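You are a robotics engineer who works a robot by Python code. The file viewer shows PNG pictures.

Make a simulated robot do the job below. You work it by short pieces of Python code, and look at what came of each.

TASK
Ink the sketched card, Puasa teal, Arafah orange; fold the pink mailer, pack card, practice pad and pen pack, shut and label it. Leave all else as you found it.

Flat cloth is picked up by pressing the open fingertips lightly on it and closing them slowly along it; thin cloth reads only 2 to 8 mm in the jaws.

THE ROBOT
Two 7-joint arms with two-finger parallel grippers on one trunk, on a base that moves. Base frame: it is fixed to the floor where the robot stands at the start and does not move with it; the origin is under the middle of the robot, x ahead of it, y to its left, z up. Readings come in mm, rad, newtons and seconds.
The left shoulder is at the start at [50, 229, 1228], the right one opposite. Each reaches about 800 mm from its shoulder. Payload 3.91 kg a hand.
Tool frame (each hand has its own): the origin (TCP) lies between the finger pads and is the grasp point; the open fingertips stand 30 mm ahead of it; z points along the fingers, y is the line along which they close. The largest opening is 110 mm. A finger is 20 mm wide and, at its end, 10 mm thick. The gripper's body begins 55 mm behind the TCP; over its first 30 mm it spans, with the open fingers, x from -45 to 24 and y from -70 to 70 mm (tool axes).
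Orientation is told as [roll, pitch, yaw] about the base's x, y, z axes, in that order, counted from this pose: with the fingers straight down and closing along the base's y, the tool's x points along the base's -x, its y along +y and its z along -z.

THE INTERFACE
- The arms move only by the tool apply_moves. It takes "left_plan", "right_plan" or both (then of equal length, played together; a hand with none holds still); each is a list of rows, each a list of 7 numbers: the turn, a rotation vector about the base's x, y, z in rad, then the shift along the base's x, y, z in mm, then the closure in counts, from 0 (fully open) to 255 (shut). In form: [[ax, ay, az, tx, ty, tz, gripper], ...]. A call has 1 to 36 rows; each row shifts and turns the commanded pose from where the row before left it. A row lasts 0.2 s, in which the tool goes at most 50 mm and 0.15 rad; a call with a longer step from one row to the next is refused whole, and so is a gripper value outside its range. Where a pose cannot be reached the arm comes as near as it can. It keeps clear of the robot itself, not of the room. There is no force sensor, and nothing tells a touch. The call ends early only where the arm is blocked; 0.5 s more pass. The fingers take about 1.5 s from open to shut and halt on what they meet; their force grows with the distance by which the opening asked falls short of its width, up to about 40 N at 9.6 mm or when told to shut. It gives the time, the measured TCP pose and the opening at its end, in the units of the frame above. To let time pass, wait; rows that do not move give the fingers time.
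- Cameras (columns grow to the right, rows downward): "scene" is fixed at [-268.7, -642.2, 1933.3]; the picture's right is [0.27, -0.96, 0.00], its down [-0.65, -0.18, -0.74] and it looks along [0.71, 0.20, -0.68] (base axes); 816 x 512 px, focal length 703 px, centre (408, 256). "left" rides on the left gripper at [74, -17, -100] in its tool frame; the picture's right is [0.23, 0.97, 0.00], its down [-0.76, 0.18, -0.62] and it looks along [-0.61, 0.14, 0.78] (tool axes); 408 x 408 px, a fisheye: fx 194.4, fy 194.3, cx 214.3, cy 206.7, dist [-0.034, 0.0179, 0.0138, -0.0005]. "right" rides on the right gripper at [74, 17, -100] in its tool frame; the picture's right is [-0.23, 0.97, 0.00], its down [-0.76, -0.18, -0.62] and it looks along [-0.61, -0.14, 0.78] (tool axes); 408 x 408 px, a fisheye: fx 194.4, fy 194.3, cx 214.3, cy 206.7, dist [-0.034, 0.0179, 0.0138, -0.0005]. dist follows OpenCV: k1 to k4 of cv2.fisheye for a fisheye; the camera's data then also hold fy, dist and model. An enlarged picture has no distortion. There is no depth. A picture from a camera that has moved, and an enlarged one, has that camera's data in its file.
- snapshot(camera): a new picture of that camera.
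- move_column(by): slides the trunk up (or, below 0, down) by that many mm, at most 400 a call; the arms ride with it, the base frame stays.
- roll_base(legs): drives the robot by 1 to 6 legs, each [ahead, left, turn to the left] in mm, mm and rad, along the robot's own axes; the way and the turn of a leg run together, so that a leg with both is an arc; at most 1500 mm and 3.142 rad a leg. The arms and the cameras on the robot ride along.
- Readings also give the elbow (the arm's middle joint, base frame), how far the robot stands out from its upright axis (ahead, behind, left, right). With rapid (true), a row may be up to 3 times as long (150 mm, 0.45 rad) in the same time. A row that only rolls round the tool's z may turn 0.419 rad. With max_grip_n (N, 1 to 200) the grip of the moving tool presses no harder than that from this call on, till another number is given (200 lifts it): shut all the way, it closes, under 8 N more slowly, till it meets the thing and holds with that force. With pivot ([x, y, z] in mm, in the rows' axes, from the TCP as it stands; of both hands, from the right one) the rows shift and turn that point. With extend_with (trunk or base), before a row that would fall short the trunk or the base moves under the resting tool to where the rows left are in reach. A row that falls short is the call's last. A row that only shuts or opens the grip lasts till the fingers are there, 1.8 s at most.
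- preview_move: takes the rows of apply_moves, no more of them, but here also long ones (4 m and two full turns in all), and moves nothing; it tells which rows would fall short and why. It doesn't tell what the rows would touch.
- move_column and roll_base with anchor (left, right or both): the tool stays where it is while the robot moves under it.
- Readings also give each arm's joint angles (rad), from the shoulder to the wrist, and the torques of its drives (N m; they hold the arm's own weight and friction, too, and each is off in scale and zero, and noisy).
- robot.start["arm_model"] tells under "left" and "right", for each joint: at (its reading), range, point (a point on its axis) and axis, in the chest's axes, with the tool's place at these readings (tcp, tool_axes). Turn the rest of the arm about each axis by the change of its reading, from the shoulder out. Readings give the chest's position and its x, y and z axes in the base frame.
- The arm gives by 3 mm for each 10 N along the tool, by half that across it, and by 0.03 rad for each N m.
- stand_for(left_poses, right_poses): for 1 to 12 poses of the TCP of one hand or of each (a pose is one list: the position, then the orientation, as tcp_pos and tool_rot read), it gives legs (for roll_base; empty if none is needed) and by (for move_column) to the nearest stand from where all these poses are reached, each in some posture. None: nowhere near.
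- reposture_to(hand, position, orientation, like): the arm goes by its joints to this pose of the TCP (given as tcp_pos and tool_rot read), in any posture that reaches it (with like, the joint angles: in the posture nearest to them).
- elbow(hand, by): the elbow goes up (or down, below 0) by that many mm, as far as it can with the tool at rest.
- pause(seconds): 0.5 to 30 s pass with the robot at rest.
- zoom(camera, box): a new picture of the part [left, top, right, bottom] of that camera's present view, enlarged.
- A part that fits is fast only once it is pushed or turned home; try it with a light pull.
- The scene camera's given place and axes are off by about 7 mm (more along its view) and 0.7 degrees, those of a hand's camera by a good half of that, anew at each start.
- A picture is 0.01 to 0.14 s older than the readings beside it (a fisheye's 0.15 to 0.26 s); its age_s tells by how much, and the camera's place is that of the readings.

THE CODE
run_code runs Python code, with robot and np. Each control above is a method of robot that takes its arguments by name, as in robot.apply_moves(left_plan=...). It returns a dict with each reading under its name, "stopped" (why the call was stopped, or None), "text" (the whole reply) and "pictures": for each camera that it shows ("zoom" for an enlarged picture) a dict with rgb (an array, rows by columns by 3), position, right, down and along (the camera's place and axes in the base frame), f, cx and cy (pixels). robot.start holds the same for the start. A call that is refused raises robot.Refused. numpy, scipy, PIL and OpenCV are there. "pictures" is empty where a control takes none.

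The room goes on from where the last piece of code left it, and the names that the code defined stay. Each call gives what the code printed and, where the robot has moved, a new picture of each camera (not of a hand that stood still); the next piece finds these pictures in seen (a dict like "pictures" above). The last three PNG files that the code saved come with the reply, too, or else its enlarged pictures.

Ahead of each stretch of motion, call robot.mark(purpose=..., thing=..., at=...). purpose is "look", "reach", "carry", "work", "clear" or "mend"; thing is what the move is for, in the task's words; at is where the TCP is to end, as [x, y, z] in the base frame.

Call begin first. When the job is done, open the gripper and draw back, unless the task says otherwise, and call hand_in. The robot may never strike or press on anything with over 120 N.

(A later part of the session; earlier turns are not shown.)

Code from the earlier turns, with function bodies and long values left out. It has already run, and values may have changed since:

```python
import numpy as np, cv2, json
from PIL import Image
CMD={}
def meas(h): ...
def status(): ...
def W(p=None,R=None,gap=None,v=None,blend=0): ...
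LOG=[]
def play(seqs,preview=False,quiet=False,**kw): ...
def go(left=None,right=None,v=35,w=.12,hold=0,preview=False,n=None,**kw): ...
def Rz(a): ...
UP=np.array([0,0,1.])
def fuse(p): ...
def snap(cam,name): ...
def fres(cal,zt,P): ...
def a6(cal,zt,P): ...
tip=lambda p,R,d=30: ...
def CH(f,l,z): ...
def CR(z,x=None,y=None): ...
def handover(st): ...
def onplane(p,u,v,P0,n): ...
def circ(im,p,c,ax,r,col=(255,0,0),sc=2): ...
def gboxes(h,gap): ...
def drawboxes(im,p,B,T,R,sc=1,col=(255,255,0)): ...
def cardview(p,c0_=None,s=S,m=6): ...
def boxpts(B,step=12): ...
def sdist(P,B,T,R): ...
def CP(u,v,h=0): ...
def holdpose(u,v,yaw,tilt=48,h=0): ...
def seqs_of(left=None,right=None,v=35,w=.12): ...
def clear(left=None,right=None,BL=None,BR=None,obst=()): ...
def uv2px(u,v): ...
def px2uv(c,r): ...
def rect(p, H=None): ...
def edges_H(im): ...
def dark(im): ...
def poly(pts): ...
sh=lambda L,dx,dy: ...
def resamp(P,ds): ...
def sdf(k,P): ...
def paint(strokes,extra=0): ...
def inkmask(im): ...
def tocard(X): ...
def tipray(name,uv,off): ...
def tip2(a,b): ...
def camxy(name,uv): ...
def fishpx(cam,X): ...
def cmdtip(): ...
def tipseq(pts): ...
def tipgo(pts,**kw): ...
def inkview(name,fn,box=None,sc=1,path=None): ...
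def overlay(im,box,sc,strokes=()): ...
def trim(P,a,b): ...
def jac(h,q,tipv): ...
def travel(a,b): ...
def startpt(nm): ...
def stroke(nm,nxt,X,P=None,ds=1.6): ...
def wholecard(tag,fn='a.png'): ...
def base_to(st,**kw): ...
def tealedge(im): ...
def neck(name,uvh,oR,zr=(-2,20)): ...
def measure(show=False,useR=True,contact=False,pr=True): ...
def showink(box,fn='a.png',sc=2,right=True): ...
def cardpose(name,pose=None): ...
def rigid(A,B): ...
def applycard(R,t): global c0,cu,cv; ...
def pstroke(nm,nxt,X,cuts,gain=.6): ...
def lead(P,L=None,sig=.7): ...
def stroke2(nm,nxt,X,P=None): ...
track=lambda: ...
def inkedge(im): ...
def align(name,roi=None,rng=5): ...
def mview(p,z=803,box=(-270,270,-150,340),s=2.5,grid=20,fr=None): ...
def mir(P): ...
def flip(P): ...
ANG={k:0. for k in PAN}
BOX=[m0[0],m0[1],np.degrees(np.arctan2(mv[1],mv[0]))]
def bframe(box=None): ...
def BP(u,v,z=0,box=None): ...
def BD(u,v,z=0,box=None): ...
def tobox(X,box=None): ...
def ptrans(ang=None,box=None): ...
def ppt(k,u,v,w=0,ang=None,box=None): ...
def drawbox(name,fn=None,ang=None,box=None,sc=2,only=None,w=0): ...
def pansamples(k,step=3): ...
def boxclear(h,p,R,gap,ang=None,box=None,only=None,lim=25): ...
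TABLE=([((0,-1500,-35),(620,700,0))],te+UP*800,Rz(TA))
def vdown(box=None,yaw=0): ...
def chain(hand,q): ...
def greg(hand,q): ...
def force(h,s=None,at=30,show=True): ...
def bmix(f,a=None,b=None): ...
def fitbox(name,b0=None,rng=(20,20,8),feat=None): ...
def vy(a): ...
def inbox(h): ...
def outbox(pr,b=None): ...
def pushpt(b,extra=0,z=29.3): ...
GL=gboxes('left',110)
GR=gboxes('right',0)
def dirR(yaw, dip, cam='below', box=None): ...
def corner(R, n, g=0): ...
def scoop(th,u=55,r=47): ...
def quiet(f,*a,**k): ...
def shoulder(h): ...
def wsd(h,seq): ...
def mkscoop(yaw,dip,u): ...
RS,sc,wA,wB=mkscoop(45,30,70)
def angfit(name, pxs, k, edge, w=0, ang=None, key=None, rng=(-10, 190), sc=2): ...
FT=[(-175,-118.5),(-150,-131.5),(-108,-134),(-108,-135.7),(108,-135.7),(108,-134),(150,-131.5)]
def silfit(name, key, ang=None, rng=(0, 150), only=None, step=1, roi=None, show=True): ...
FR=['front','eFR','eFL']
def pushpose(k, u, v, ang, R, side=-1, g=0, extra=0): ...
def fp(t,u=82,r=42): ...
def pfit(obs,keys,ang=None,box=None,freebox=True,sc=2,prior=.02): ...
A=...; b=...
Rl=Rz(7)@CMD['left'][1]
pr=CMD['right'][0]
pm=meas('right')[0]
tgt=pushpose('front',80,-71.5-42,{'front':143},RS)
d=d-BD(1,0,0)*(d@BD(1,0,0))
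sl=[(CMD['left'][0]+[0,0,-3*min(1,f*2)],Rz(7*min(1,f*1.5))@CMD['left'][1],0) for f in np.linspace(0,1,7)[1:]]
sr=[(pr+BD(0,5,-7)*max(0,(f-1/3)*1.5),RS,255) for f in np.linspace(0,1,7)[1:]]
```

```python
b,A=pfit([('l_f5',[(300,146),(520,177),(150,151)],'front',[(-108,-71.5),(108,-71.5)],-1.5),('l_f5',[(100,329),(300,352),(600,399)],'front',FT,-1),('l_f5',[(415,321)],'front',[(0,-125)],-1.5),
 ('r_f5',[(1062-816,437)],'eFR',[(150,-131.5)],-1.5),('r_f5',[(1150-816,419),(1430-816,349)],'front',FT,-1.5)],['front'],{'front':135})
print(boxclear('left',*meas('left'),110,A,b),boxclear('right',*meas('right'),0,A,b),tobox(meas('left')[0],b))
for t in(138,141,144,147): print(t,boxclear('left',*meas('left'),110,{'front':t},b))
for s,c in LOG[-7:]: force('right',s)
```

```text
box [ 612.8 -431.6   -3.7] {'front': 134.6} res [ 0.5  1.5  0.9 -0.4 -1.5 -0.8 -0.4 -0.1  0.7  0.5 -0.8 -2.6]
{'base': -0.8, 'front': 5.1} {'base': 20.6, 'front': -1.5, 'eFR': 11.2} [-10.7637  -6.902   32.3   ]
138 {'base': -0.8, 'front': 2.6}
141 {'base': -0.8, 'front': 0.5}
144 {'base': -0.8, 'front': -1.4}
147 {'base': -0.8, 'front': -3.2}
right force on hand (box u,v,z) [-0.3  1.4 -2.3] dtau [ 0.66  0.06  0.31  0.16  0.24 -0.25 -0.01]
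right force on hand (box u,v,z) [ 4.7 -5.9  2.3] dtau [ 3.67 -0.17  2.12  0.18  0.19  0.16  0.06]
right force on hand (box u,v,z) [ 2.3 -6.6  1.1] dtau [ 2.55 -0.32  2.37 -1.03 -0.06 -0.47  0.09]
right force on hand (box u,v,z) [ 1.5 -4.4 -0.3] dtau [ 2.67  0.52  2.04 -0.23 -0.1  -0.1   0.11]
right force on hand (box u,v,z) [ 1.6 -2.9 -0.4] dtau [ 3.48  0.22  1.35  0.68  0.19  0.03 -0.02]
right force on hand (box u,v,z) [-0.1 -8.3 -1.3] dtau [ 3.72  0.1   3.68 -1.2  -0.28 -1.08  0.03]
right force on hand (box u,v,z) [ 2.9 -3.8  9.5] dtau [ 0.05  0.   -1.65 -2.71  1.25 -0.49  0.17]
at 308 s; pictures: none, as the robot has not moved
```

```python
BOX[:]=b
r=go(right=W(CMD['right'][0]+BD(0,2.5,-4.5),RS),v=3,quiet=True);force('right')
snap('left','l_f6');snap('right','r_f6')
robot.mark(purpose='clear',thing='pink mailer front wall',at=list(map(float,fp(55,85,52))))
r=go(right=[W(fp(t,85,r_),RS,v=16) for t,r_ in((130,42),(110,45),(85,50),(55,52))])
force('right')
snap('left','l_f7');snap('right','r_f7')
print(silfit('r_f6','front',only=FR,rng=(110,160)),silfit('r_f7','front',only=FR,rng=(40,110)))
a=silfit('r_f7','front',only=FR,rng=(40,110))
Image.fromarray(np.vstack([np.hstack([drawbox('l_f6',ang={'front':140},w=-1.5,only=['base']+FR),drawbox('r_f6',ang={'front':140},w=-1.5,only=['base']+FR)]),np.hstack([drawbox('l_f7',ang={'front':a},w=1.5,only=['base']+FR),drawbox('r_f7',ang={'front':a},w=-1.5,only=['base']+FR)])])).save('a.png')
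```

```text
right force on hand (box u,v,z) [ 1.6 -4.5 12.6] dtau [-0.45  0.51 -2.49 -3.93  1.66 -1.08  0.14]
t=311.2 stop=None base=[207.2, -392.1, -0.101] chest_z=1166
 l p=[ 606.8 -420.8  832.3] rpy=[-0.001, -0.003, -0.102] gap=109.9  err=[-0.9 -0.8  7.3] rerr=[-0.001 -0.003 -0.022] q=[ 1.7   0.13 -2.2   1.67  1.66 -0.96  1.47] elbow=[ 590. -174. 1193.]
 r p=[ 470.9 -525.8  850.6] rpy=[0.001, -1.047, 0.676] gap=0.4  err=[-2.8 -0.4  0.1] rerr=[0.    0.    0.001] q=[ 0.52  1.16 -1.64  2.44 -0.59 -0.67  1.35] elbow=[ 278. -906. 1041.]
right force on hand (box u,v,z) [ 1.6 -2.7 -0.3] dtau [2.94 0.31 1.3  0.38 0.22 0.11 0.04]
r_f6 front 134
r_f7 front 71
134.0 71.0
r_f7 front 71
at 311 s; pictures: scene, right, a.png
```

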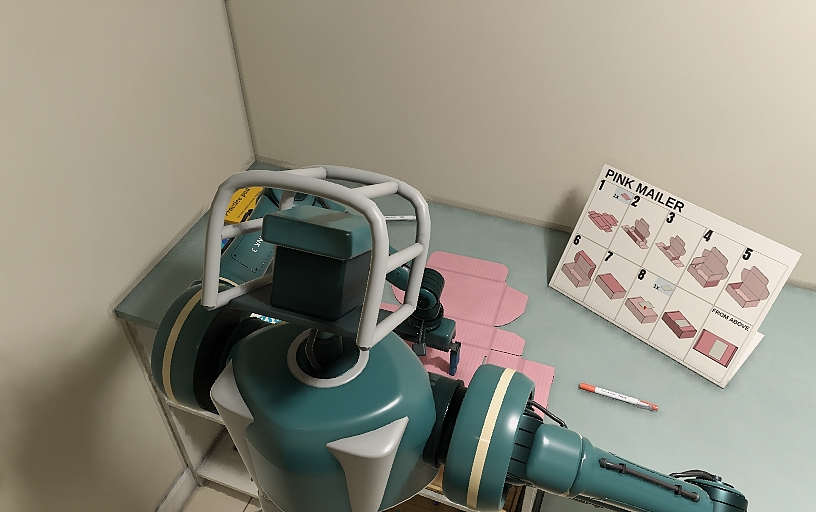

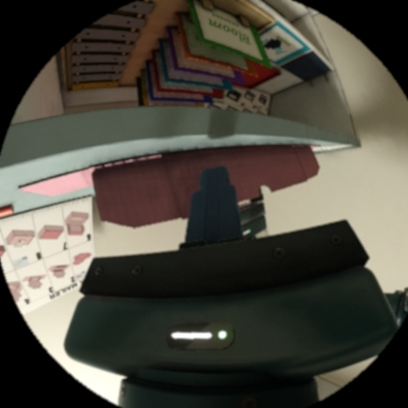

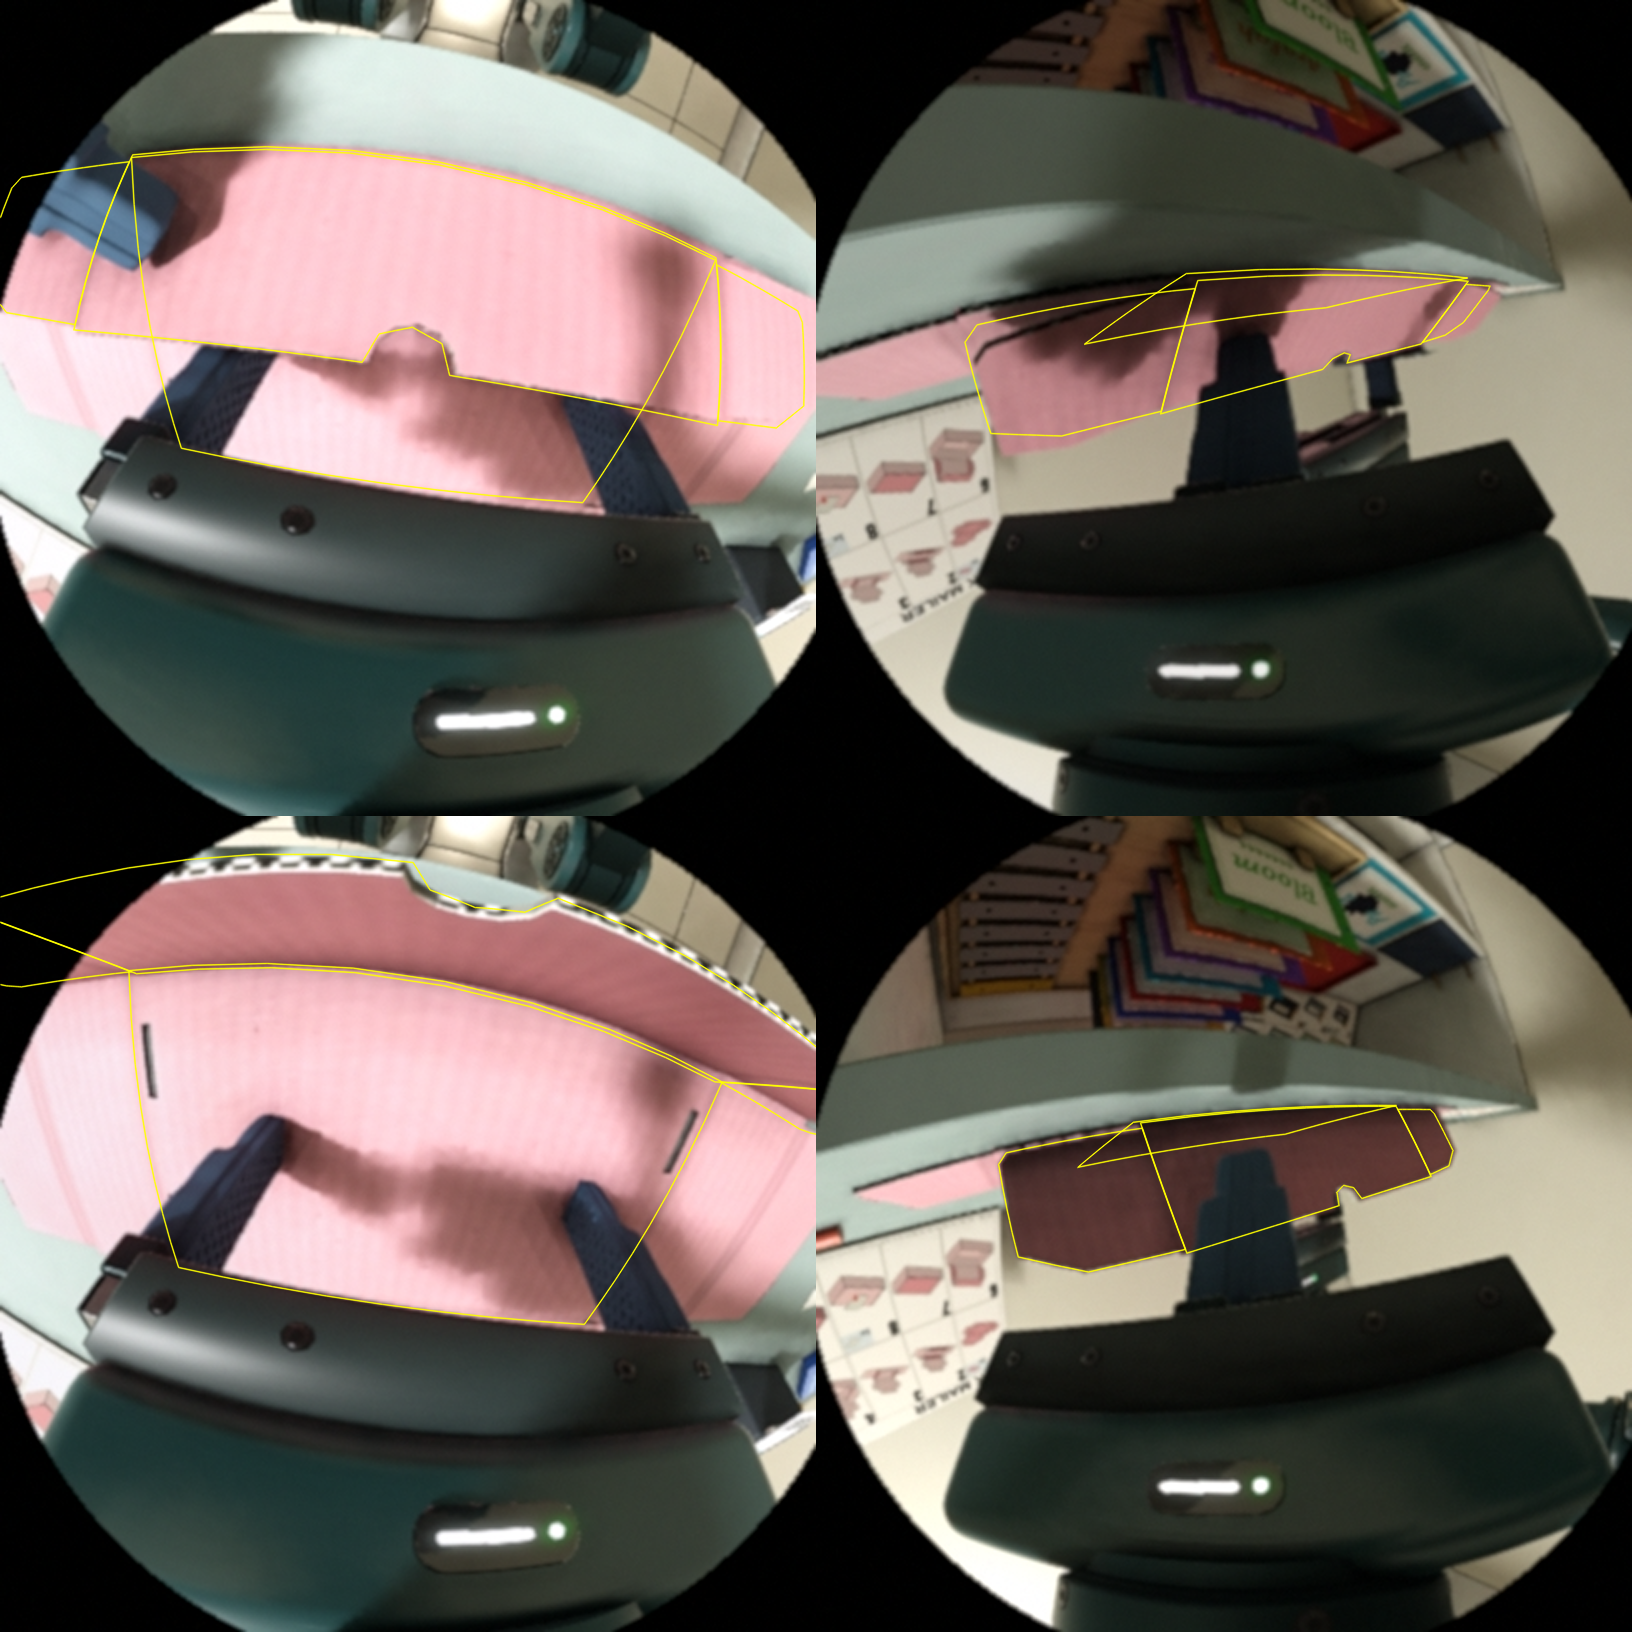

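```python
b=fitbox('l_f7',BOX,(4,4,2),feat=[[(s*104.4,-25),(s*104.4,-51)] for s in(1,-1)]);BOX[:]=b;ANG['front']=72.
pL=BP(-15,14,25.5);RL=vdown()
def fq(t):
    R=dirR(45-7*np.clip((t-90)/60,0,1),30+13*np.clip((t-80)/70,0,1));return pushpose('front',75,-71.5-54,{'front':t},R),R
ts=(72,85,100,115,130,142,152,160)
wB=[W(*fq(t),v=14) for t in ts]
r=go(right=wB,preview=True)
for t in ts:
    p,R=fq(t);print(t,np.round(tobox(p+30*R[:,2])),boxclear('right',p,R,0,{'front':t}),boxclear('left',pL+UP*7.5,RL,110,{'front':t}),round(sdist(boxpts(GR,6)@R.T+p,GL,pL+UP*7.5,RL).min()),round(sdist(boxpts(GR,6)@R.T+p,*TABLE).min()))
```

```text
box [ 612.  -430.9   -1.9] score 40.0
9 rows; every row is in reach
72 [  75. -102.   48.] {'front': 1.5, 'eFR': 14.3} {'base': 0.0} 79 40
85 [ 75. -89.  54.] {'front': 1.9, 'eFR': 15.5} {'base': 0.0} 72 46
100 [ 75. -73.  57.] {'front': 0.5, 'eFR': 16.6} {'base': 0.0} 65 48
115 [ 75. -56.  54.] {'front': 0.2, 'eFR': 16.5} {'base': 0.0} 52 46
130 [ 75. -43.  48.] {'front': 0.4, 'eFR': 17.6} {'base': 0.0} 42 40
142 [ 75. -34.  41.] {'front': 0.7, 'eFR': 18.6} {'base': 0.0, 'front': 24.0} 35 34
152 [ 75. -28.  34.] {'base': 23.9, 'front': 0.6, 'eFR': 18.6} {'base': 0.0, 'front': 18.1} 30 27
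160 [ 75. -24.  28.] {'base': 17.8, 'front': 0.5, 'eFR': 18.4} {'base': 0.0, 'front': 14.7} 27 21
at 311 s; pictures: scene
```

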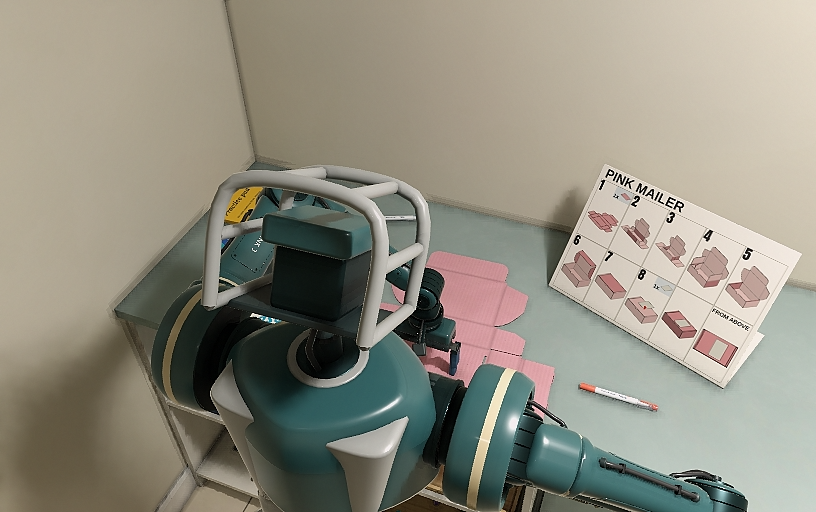

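```python
robot.mark(purpose='reach',thing='pink mailer floor',at=list(map(float,pL+UP*7.5)))
p=CMD['left'][0].copy();p[2]=839
r=go(left=[W(p,None,v=10,blend=2),W(BP(-15,14,40),RL,v=20,blend=2),W(pL,RL,v=7)])
force('left');snap('left','l_f8');snap('scene','s_f8')
SL=[[(s*104.4,t*25),(s*104.4,t*51)] for s in(1,-1) for t in(1,-1)]+[[(s*110,73.5),(s*170,73.5)] for s in(1,-1)]
b=fitbox('l_f8',BOX,(4,4,3),feat=SL);fitbox('s_f8',BOX,(4,4,3),feat=SL)
drawbox('l_f8','a.png',box=b,w=1.5);Image.fromarray(drawbox('s_f8',box=b,w=1.5,sc=4)[900:1750,1500:2400]).save('b.png')
```

```text
t=312.6 stop=None base=[207.1, -392.1, -0.101] chest_z=1166
 l p=[ 625.3 -415.6  832.6] rpy=[0.001, -0.003, -0.036] gap=109.6  err=[-1.2  0.8  7.1] rerr=[ 0.001 -0.003 -0.002] q=[ 1.68  0.15 -2.18  1.62  1.67 -0.97  1.47] elbow=[ 588. -171. 1193.]
 r p=[ 471.  -525.6  850.8] rpy=[0.001, -1.047, 0.676] gap=0.4  err=[-2.7 -0.2  0.3] rerr=[0.    0.    0.001] q=[ 0.52  1.16 -1.64  2.44 -0.59 -0.67  1.35] elbow=[ 276. -904. 1042.]
left force on hand (box u,v,z) [-2.6 -2.4 14.3] dtau [-4.4  -0.72 -2.71 -0.65 -0.34  0.62  0.11]
box [ 612.8 -430.6   -2.4] score 20.3
box [ 614.5 -430.    -2.5] score 6.3
at 313 s; pictures: scene, left, a.png, b.png
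```

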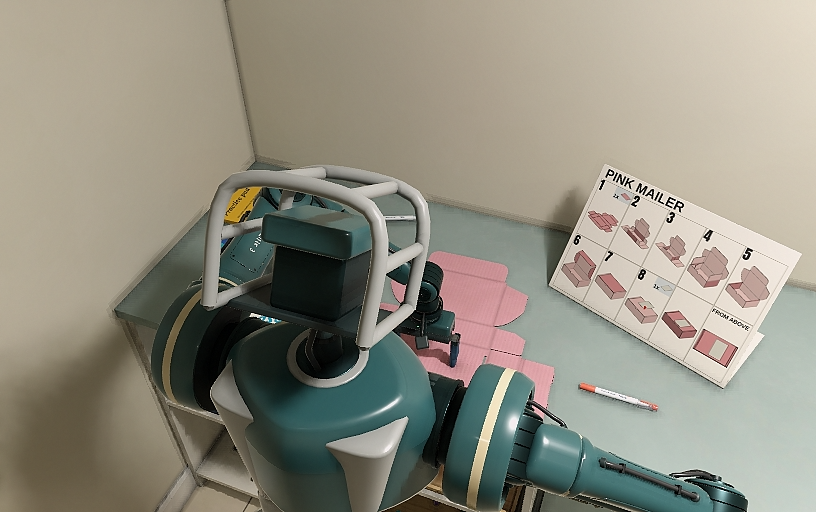

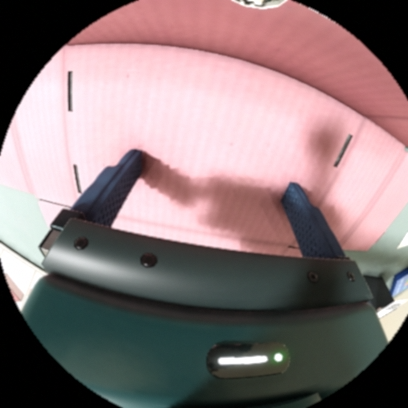

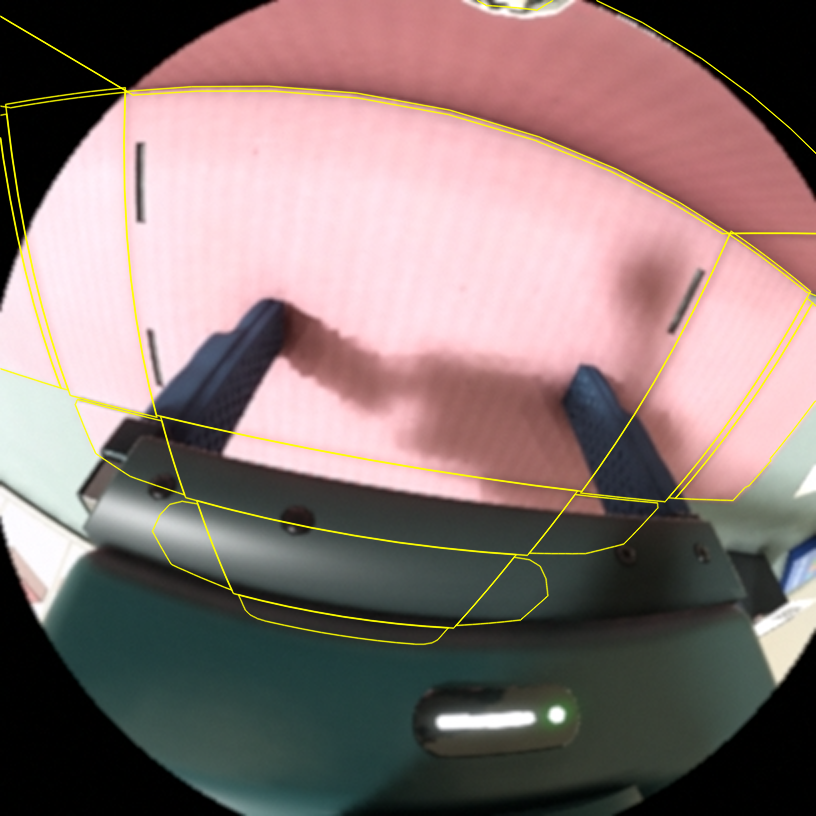

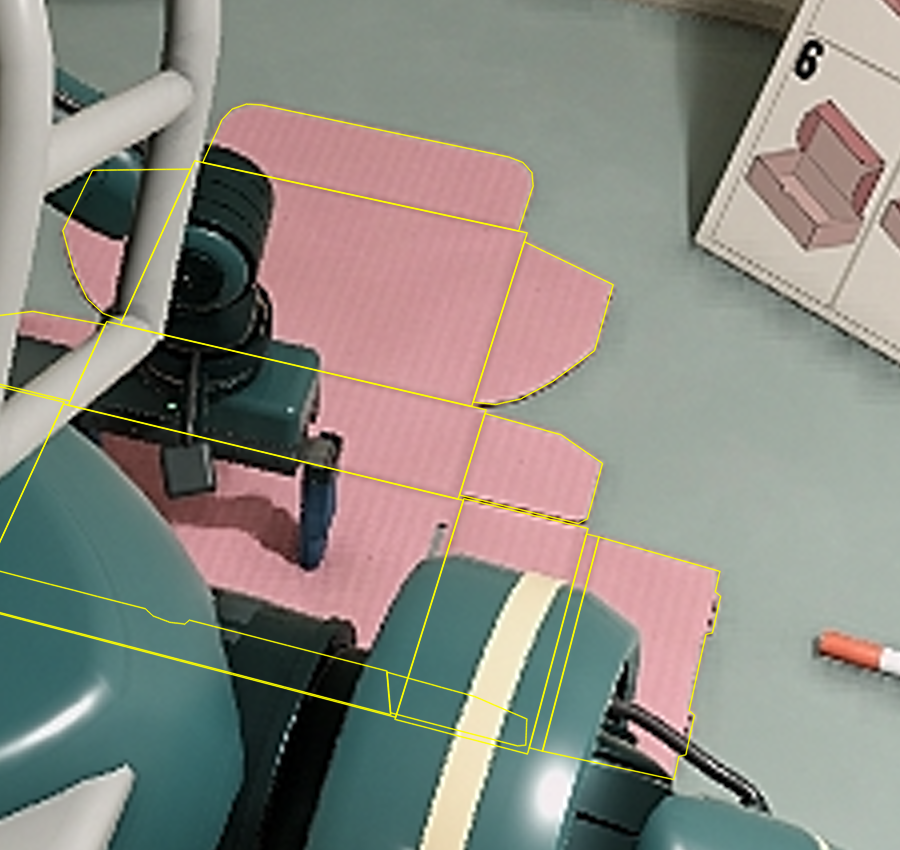

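```python
BOX[:]=b
def fq(t):
    R=dirR(45-7*np.clip((t-90)/60,0,1),30+13*np.clip((t-80)/70,0,1));return pushpose('front',72,-71.5-46-7*np.clip((t-100)/30,0,1),{'front':t},R),R
ts=(72,85,100,115,130,142,152,158)
robot.mark(purpose='work',thing='pink mailer front wall',at=list(map(float,fq(158)[0])))
s=seqs_of(None,[W(fq(t)[0]+np.array([2.5,0,-3])*np.clip((t-70)/70,0,1),fq(t)[1],v=12) for t in ts])
s['left']=[(CMD['left'][0]-UP*2.5*min(1,(i+1)/2),CMD['left'][1],0) for i in range(len(s['right']))]
r=play(s);force('right');force('left')
snap('left','l_f9');snap('right','r_f9')
a=silfit('r_f9','front',only=['front'],rng=(130,175))
Image.fromarray(np.hstack([drawbox('l_f9',ang={'front':156},w=-1.5,only=['base']+FR),drawbox('r_f9',ang={'front':156},w=-1.5,only=['base']+FR)])).save('a.png')
```

```text
t=315.0 stop=None base=[207.1, -392.1, -0.101] chest_z=1167
 l p=[ 627.1 -416.6  833.4] rpy=[-0.001, -0.007, -0.028] gap=109.6  err=[ 0.6 -0.2 10.4] rerr=[-0.001 -0.007  0.006] q=[ 1.68  0.14 -2.18  1.6   1.67 -0.97  1.47] elbow=[ 588. -168. 1188.]
 r p=[ 559.9 -514.3  853.6] rpy=[0.005, -0.825, 0.627] gap=0.4  err=[-9.  -0.   6.8] rerr=[ 0.006 -0.002  0.009] q=[ 0.98  0.94 -1.71  2.3   0.18 -0.82  1.07] elbow=[ 372. -875. 1053.]
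right force on hand (box u,v,z) [ -0.4 -10.1   9. ] dtau [ 1.3   0.87 -0.06 -5.17 -0.23 -1.63 -0.02]
left force on hand (box u,v,z) [-2.1  1.1 18. ] dtau [-6.93 -1.93 -3.98  1.14  0.25  0.41 -0.08]
r_f9 front 141
at 316 s; pictures: scene, right, a.png
```

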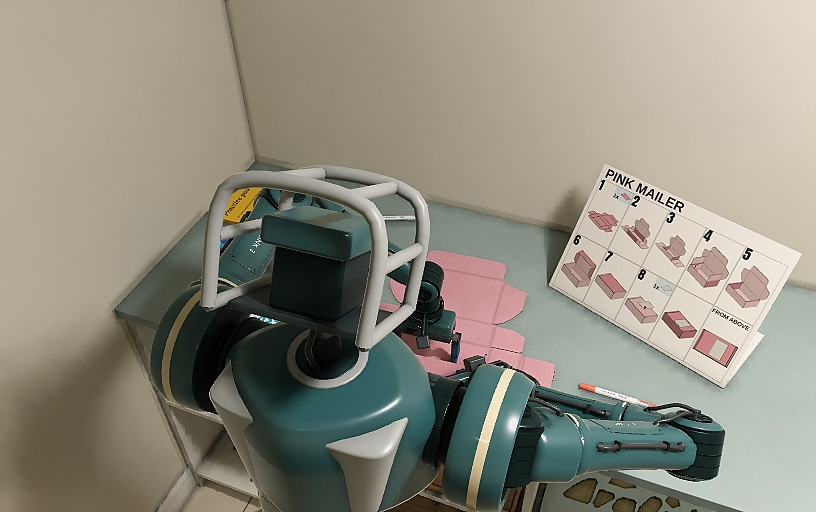

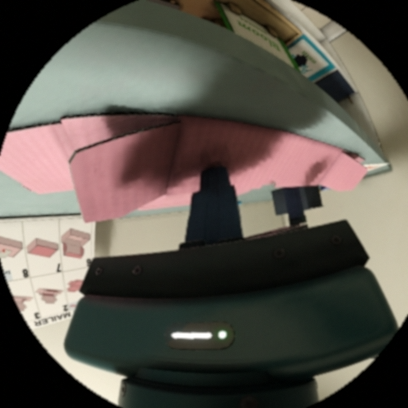

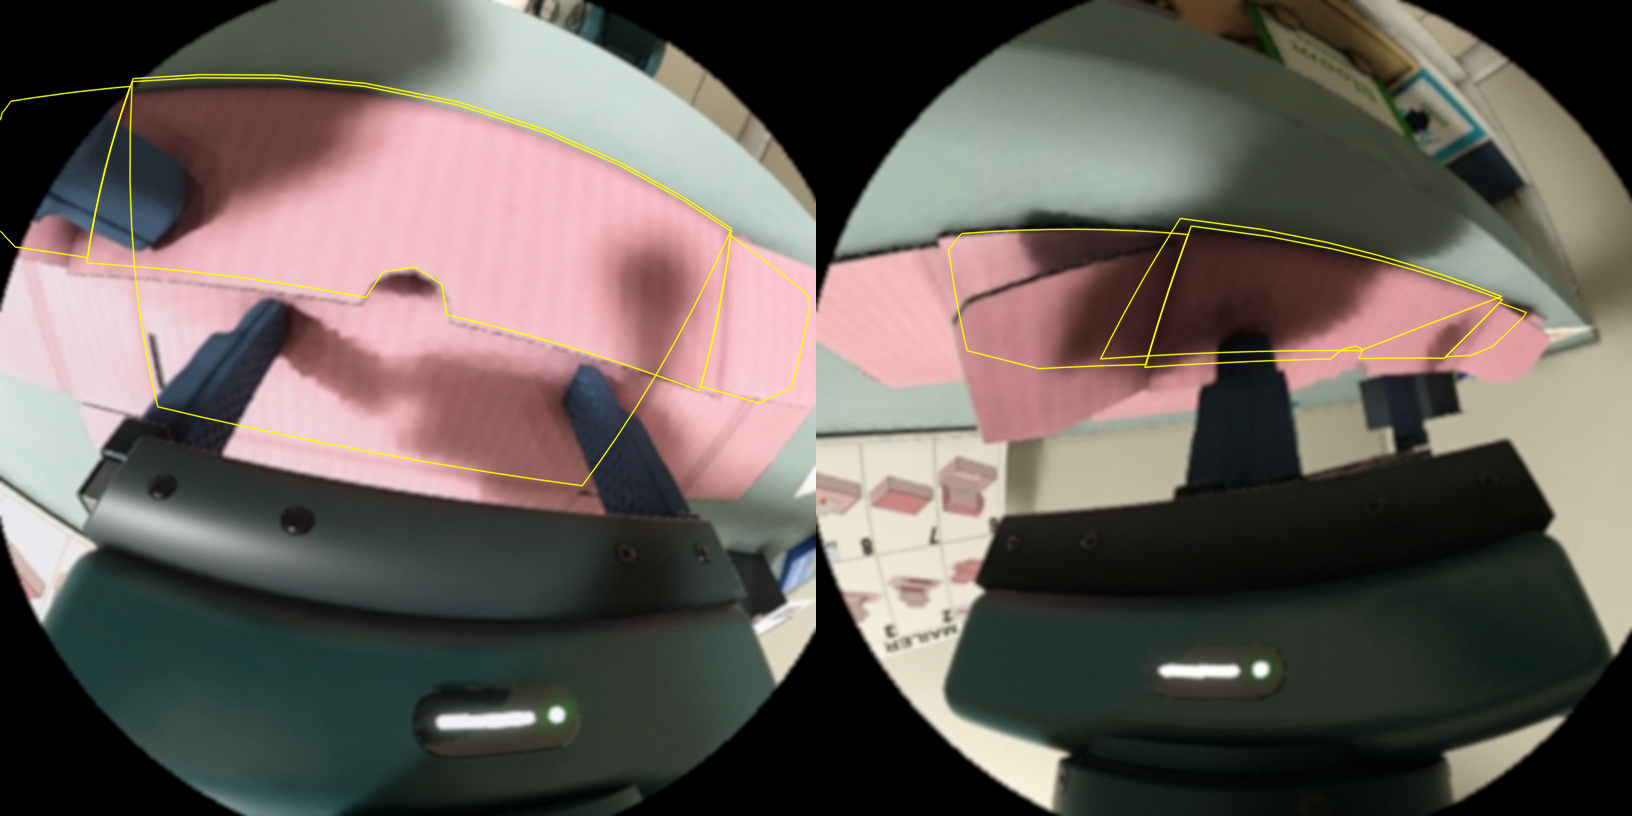

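```python
b,A=pfit([('l_f9',[(250,86),(450,108),(600,160)],'front',[(-108,-71.5),(108,-71.5)],-1.5),('l_f9',[(150,280),(300,296),(600,358)],'front',[(-108,-135.7),(108,-135.7)],-.5),('l_f9',[(70,274)],'front',[(108,-135.7)],-.5),('l_f9',[(718,398)],'front',[(-108,-135.7)],-.5),
 ('r_f9',[(1150-816,392)],'front',[(108,-135.7)],-1.5),('r_f9',[(1410-816,372),(1310-816,385)],'front',FT,-1.5),('r_f9',[(985-816,442)],'eFR',[(175,-118.5)],-1.5),('r_f9',[(1050-816,272)],'eFR',[(108,-74.5),(171,-74.5)],-1.5),('l_f9',[(155,362)],'base',[(104.4,38)],1.5),('r_f9',[(938-816,240)],'oR',[(176.5,-72.8)],1.5)],['front','eFR'],{'front':148,'eFR':-30})
A['eFL']=A['eFR']
Image.fromarray(np.hstack([drawbox('l_f9',ang=A,box=b,w=-1.5),drawbox('r_f9',ang=A,box=b,w=-1.5,only=['base','oR','iR']+FR)])).save('a.png')
print(boxclear('right',*meas('right'),0,A,b),boxclear('left',*meas('left'),110,A,b))
```

```text
box [ 616.1 -430.6   -1.3] {'front': 145.4, 'eFR': -26.5} res [ 0.7  0.8 -0.2 -0.8 -0.6  0.5 -1.5 -0.4  0.2 -0.5 -0.8  0.2  0.3 -3.  -0.1 -0.   0.1  0.7  1.5  1.  -0.4]
{'base': 22.9, 'front': -0.3, 'eFR': 19.1} {'base': 0.3, 'front': 18.1}
at 316 s; pictures: a.png
```

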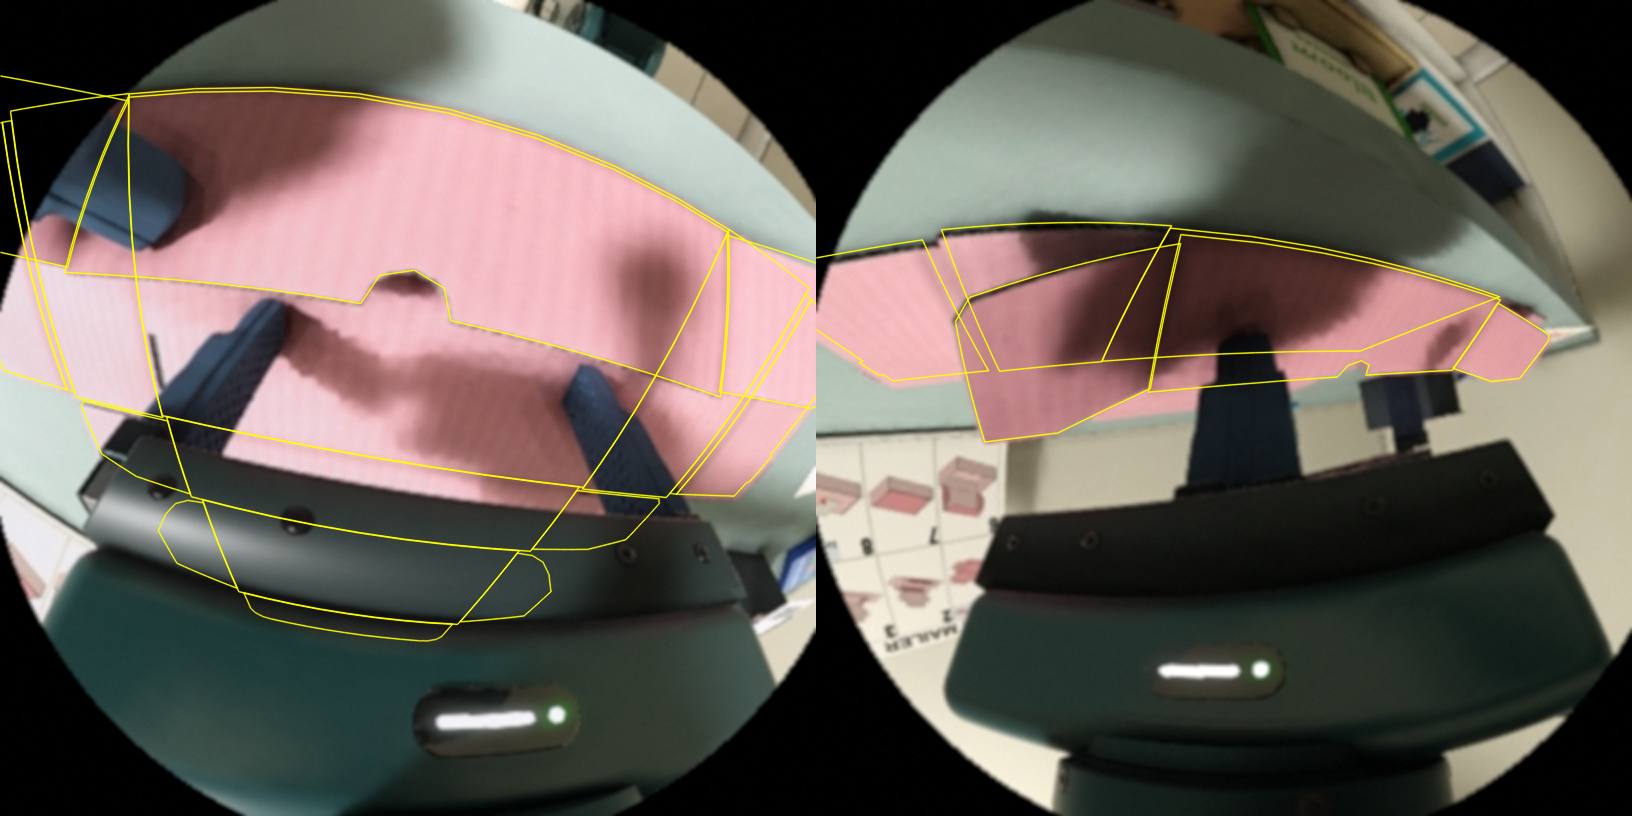

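```python
BOX[:]=b
r=go(right=W(CMD['right'][0]+BD(0,1.5,-8.5),None),v=4,quiet=True);force('right');status()
snap('left','l_f10');snap('right','r_f10')
robot.mark(purpose='clear',thing='pink mailer front wall',at=list(map(float,fq(65)[0])))
def fr(t):
    R=dirR(40,43);return pushpose('front',80,-71.5-52,{'front':t},R),R
ws=[W(*fr(t),v=18) for t in(140,115,90)]+[W(fr(80)[0]+BD(20,-10,8),fr(80)[1],v=18)]
r=go(right=ws,preview=True)
if 'every row' in r['text']: r=go(right=ws)
force('right')
snap('left','l_f11');snap('right','r_f11')
Image.fromarray(np.vstack([np.hstack([drawbox('l_f10',ang={'front':154,'eFR':-35,'eFL':-35},w=-1.5,only=['base']+FR),drawbox('r_f10',ang={'front':154,'eFR':-35,'eFL':-35},w=-1.5,only=['base']+FR)]),np.hstack([drawbox('l_f11',ang={'front':83},w=1.5,only=['base']+FR),drawbox('r_f11',ang={'front':83},w=-1.5,only=['base']+FR)])])).save('a.png')
```

```text
right force on hand (box u,v,z) [ 1.6 -7.7 14.9] dtau [-0.62  0.01 -3.06 -5.22  0.75 -1.53  0.05]
t=317.2 stop=None base=[207.2, -392.1, -0.101] chest_z=1167
 l p=[ 627.1 -416.6  833.4] rpy=[-0.001, -0.007, -0.028] gap=109.6  err=[ 0.6 -0.2 10.4] rerr=[-0.001 -0.007  0.006] q=[ 1.68  0.14 -2.18  1.6   1.67 -0.97  1.47] elbow=[ 588. -168. 1188.]
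 r p=[ 564.8 -515.4  847.2] rpy=[-0.004, -0.829, 0.633] gap=0.4  err=[-5.6 -1.1  8.9] rerr=[ 0.003 -0.009  0.009] q=[ 0.96  0.94 -1.71  2.27  0.15 -0.81  1.08] elbow=[ 369. -875. 1053.]
7 rows; right hand would fall short: row 7 (row 7: joint 4 at its end (1 is at the shoulder); short by 10.0 mm and 0.0 rad; the last pose is in reach with the trunk moved by 50.0 mm; with extend_with the robot looks for a place from which the rows are in reach)
right force on hand (box u,v,z) [ 1.6 -7.7 14.9] dtau [-0.62  0.01 -3.06 -5.22  0.75 -1.53  0.05]
at 318 s; pictures: scene, right, a.png
```

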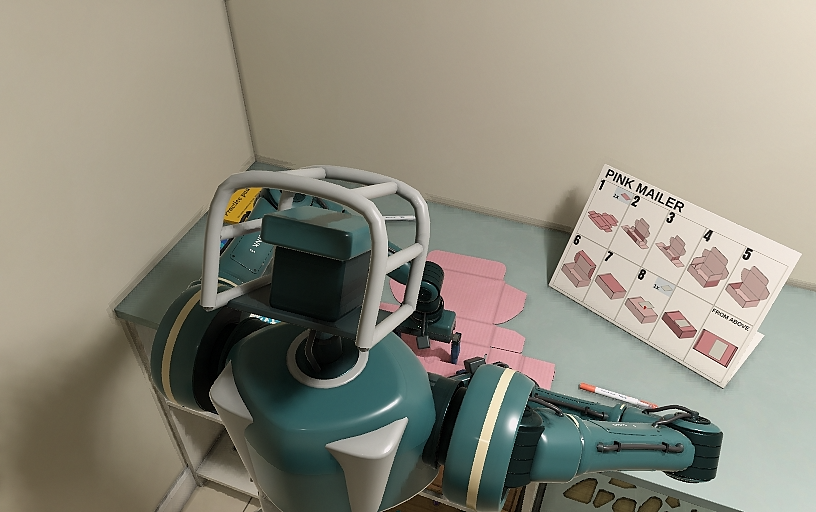

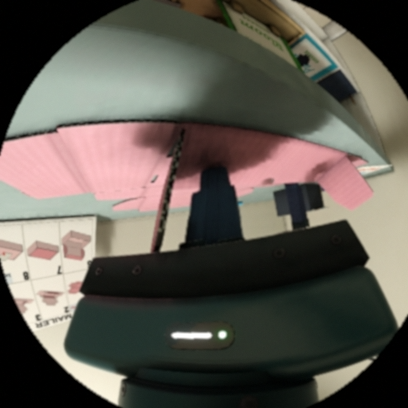

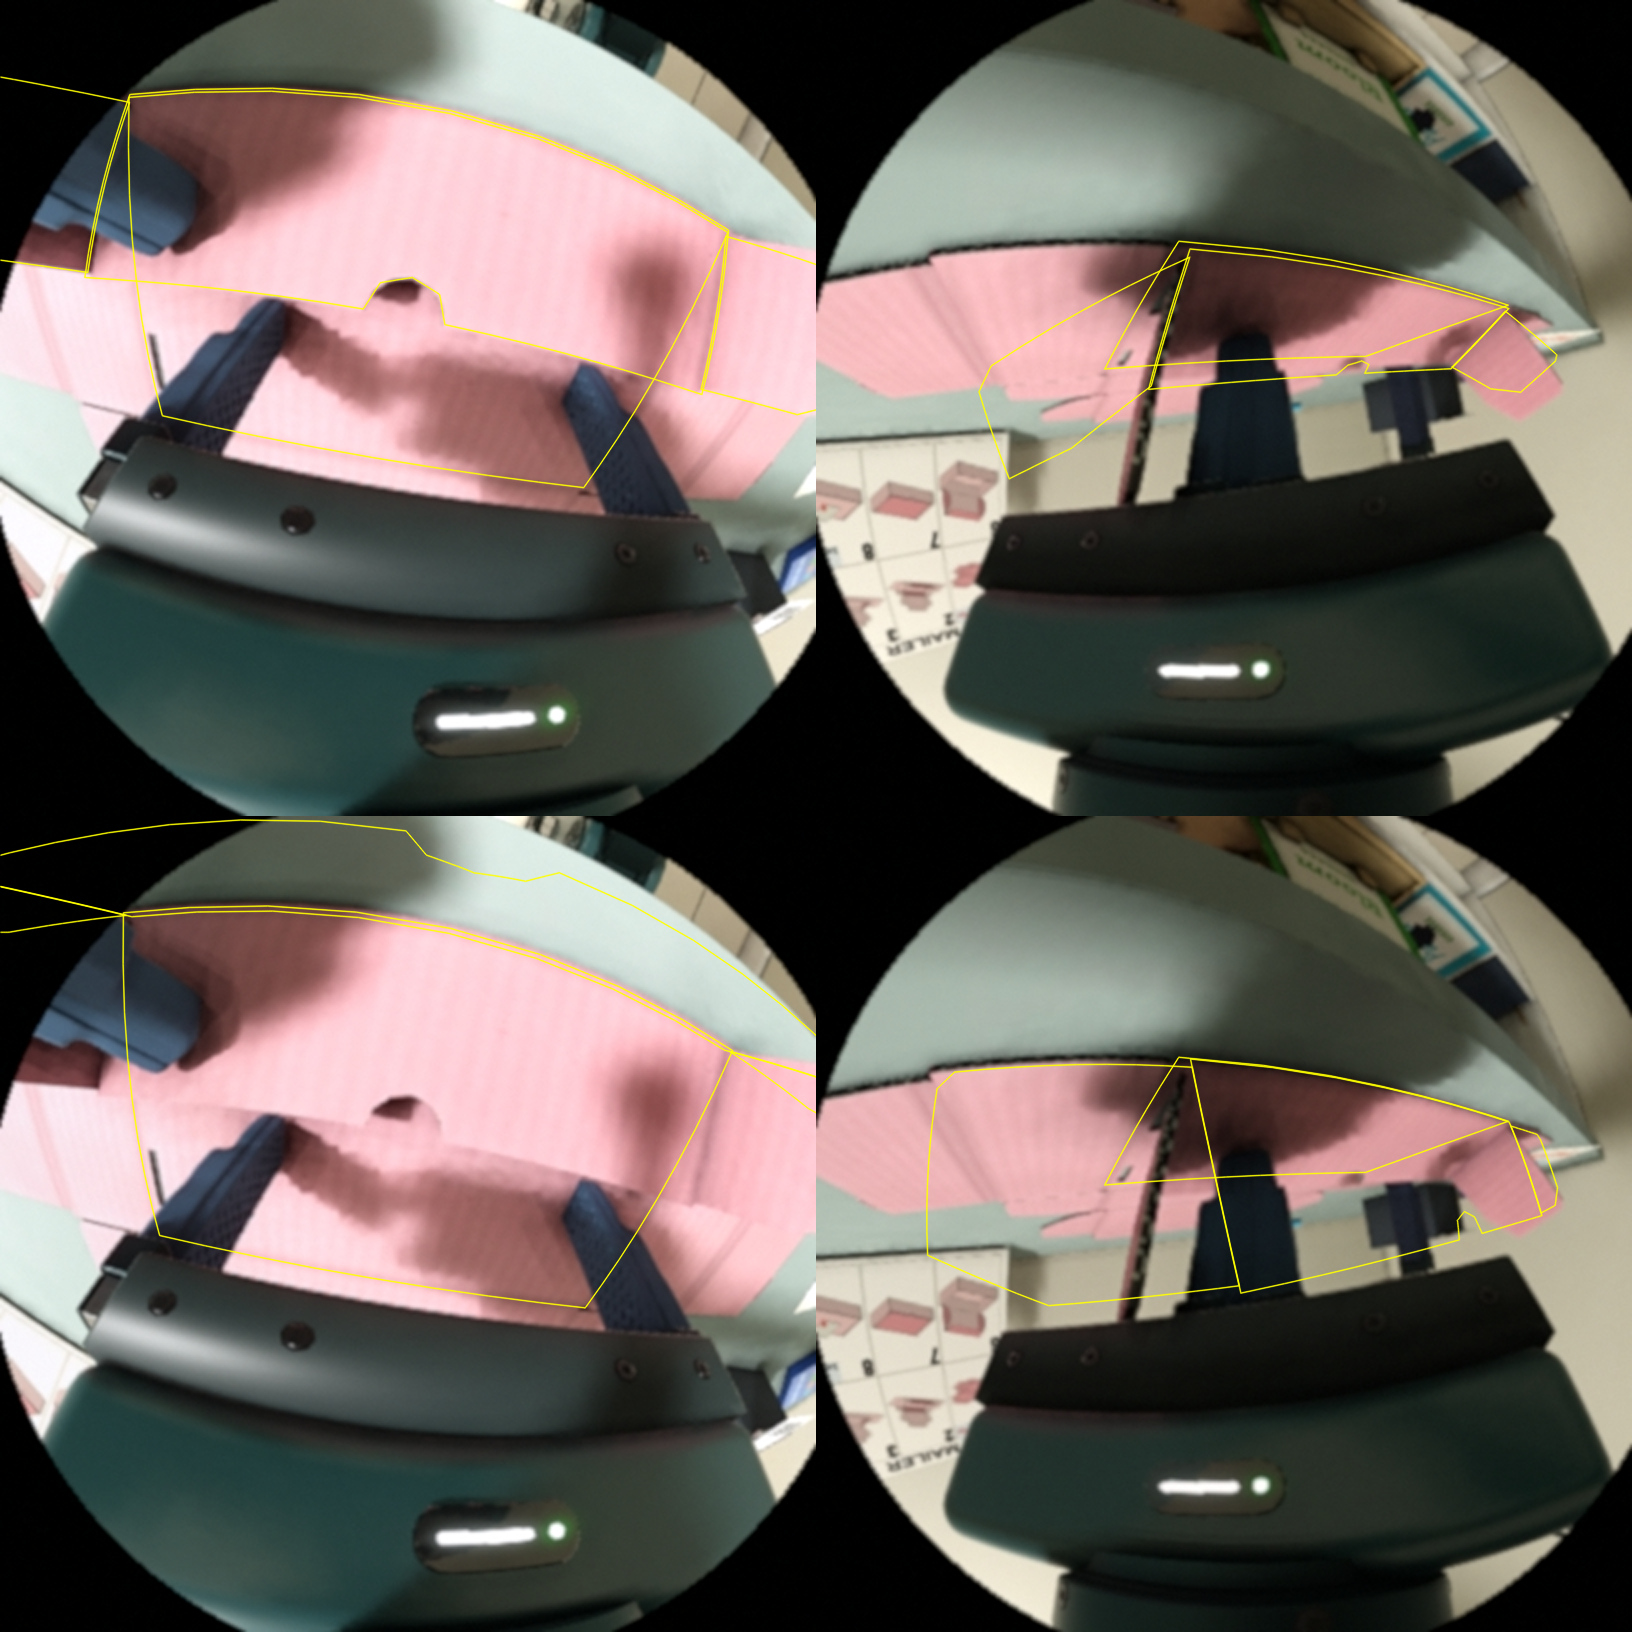

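```python
def fr(t,dv=0):
    f=np.clip((t-80)/70,0,1);R=dirR(40-2*f,32+11*f);return pushpose('front',68,-71.5-47-5*f,{'front':t},R)+BD(0,dv,0),R
ws=[W(*fr(t),v=16) for t in(140,115,90,72)]
for t in(140,115,90,72): print(boxclear('right',*fr(t),0,{'front':max(t,83),'eFR':-30}),wsd('right',[(*fr(t),0)]))
r=go(right=ws,preview=True)
if 'every row' in r['text']: r=go(right=ws)
force('right')
snap('left','l_f11');snap('right','r_f11')
Image.fromarray(np.hstack([drawbox('l_f11',ang={'front':83},w=1.5,only=['base']+FR),drawbox('r_f11',ang={'front':83},w=-1.5,only=['base']+FR)])).save('a.png')
```

```text
{'front': 1.4, 'eFR': 20.7} [283]
{'front': 0.5, 'eFR': 20.9} [264]
{'front': 0.6, 'eFR': 21.1} [252]
{'front': 9.9} [252]
7 rows; every row is in reach
t=319.7 stop=None base=[207.2, -392.1, -0.101] chest_z=1169
 l p=[ 627.3 -416.6  833.4] rpy=[0.001, -0.005, -0.028] gap=109.6  err=[ 0.8 -0.2 10.4] rerr=[ 0.001 -0.005  0.006] q=[ 1.68  0.14 -2.18  1.6   1.67 -0.97  1.47] elbow=[ 588. -170. 1192.]
 r p=[ 494.5 -513.9  856.5] rpy=[0.004, -1.013, 0.671] gap=0.4  err=[-0.8 -1.7 -1.2] rerr=[ 0.002  0.001 -0.001] q=[ 0.67  1.08 -1.69  2.42 -0.39 -0.73  1.27] elbow=[ 306. -896. 1036.]
right force on hand (box u,v,z) [ 0.5 -1.4 -1.5] dtau [ 2.97 -0.4   0.98  0.73  0.16 -0.01  0.  ]
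at 320 s; pictures: scene, right, a.png
```

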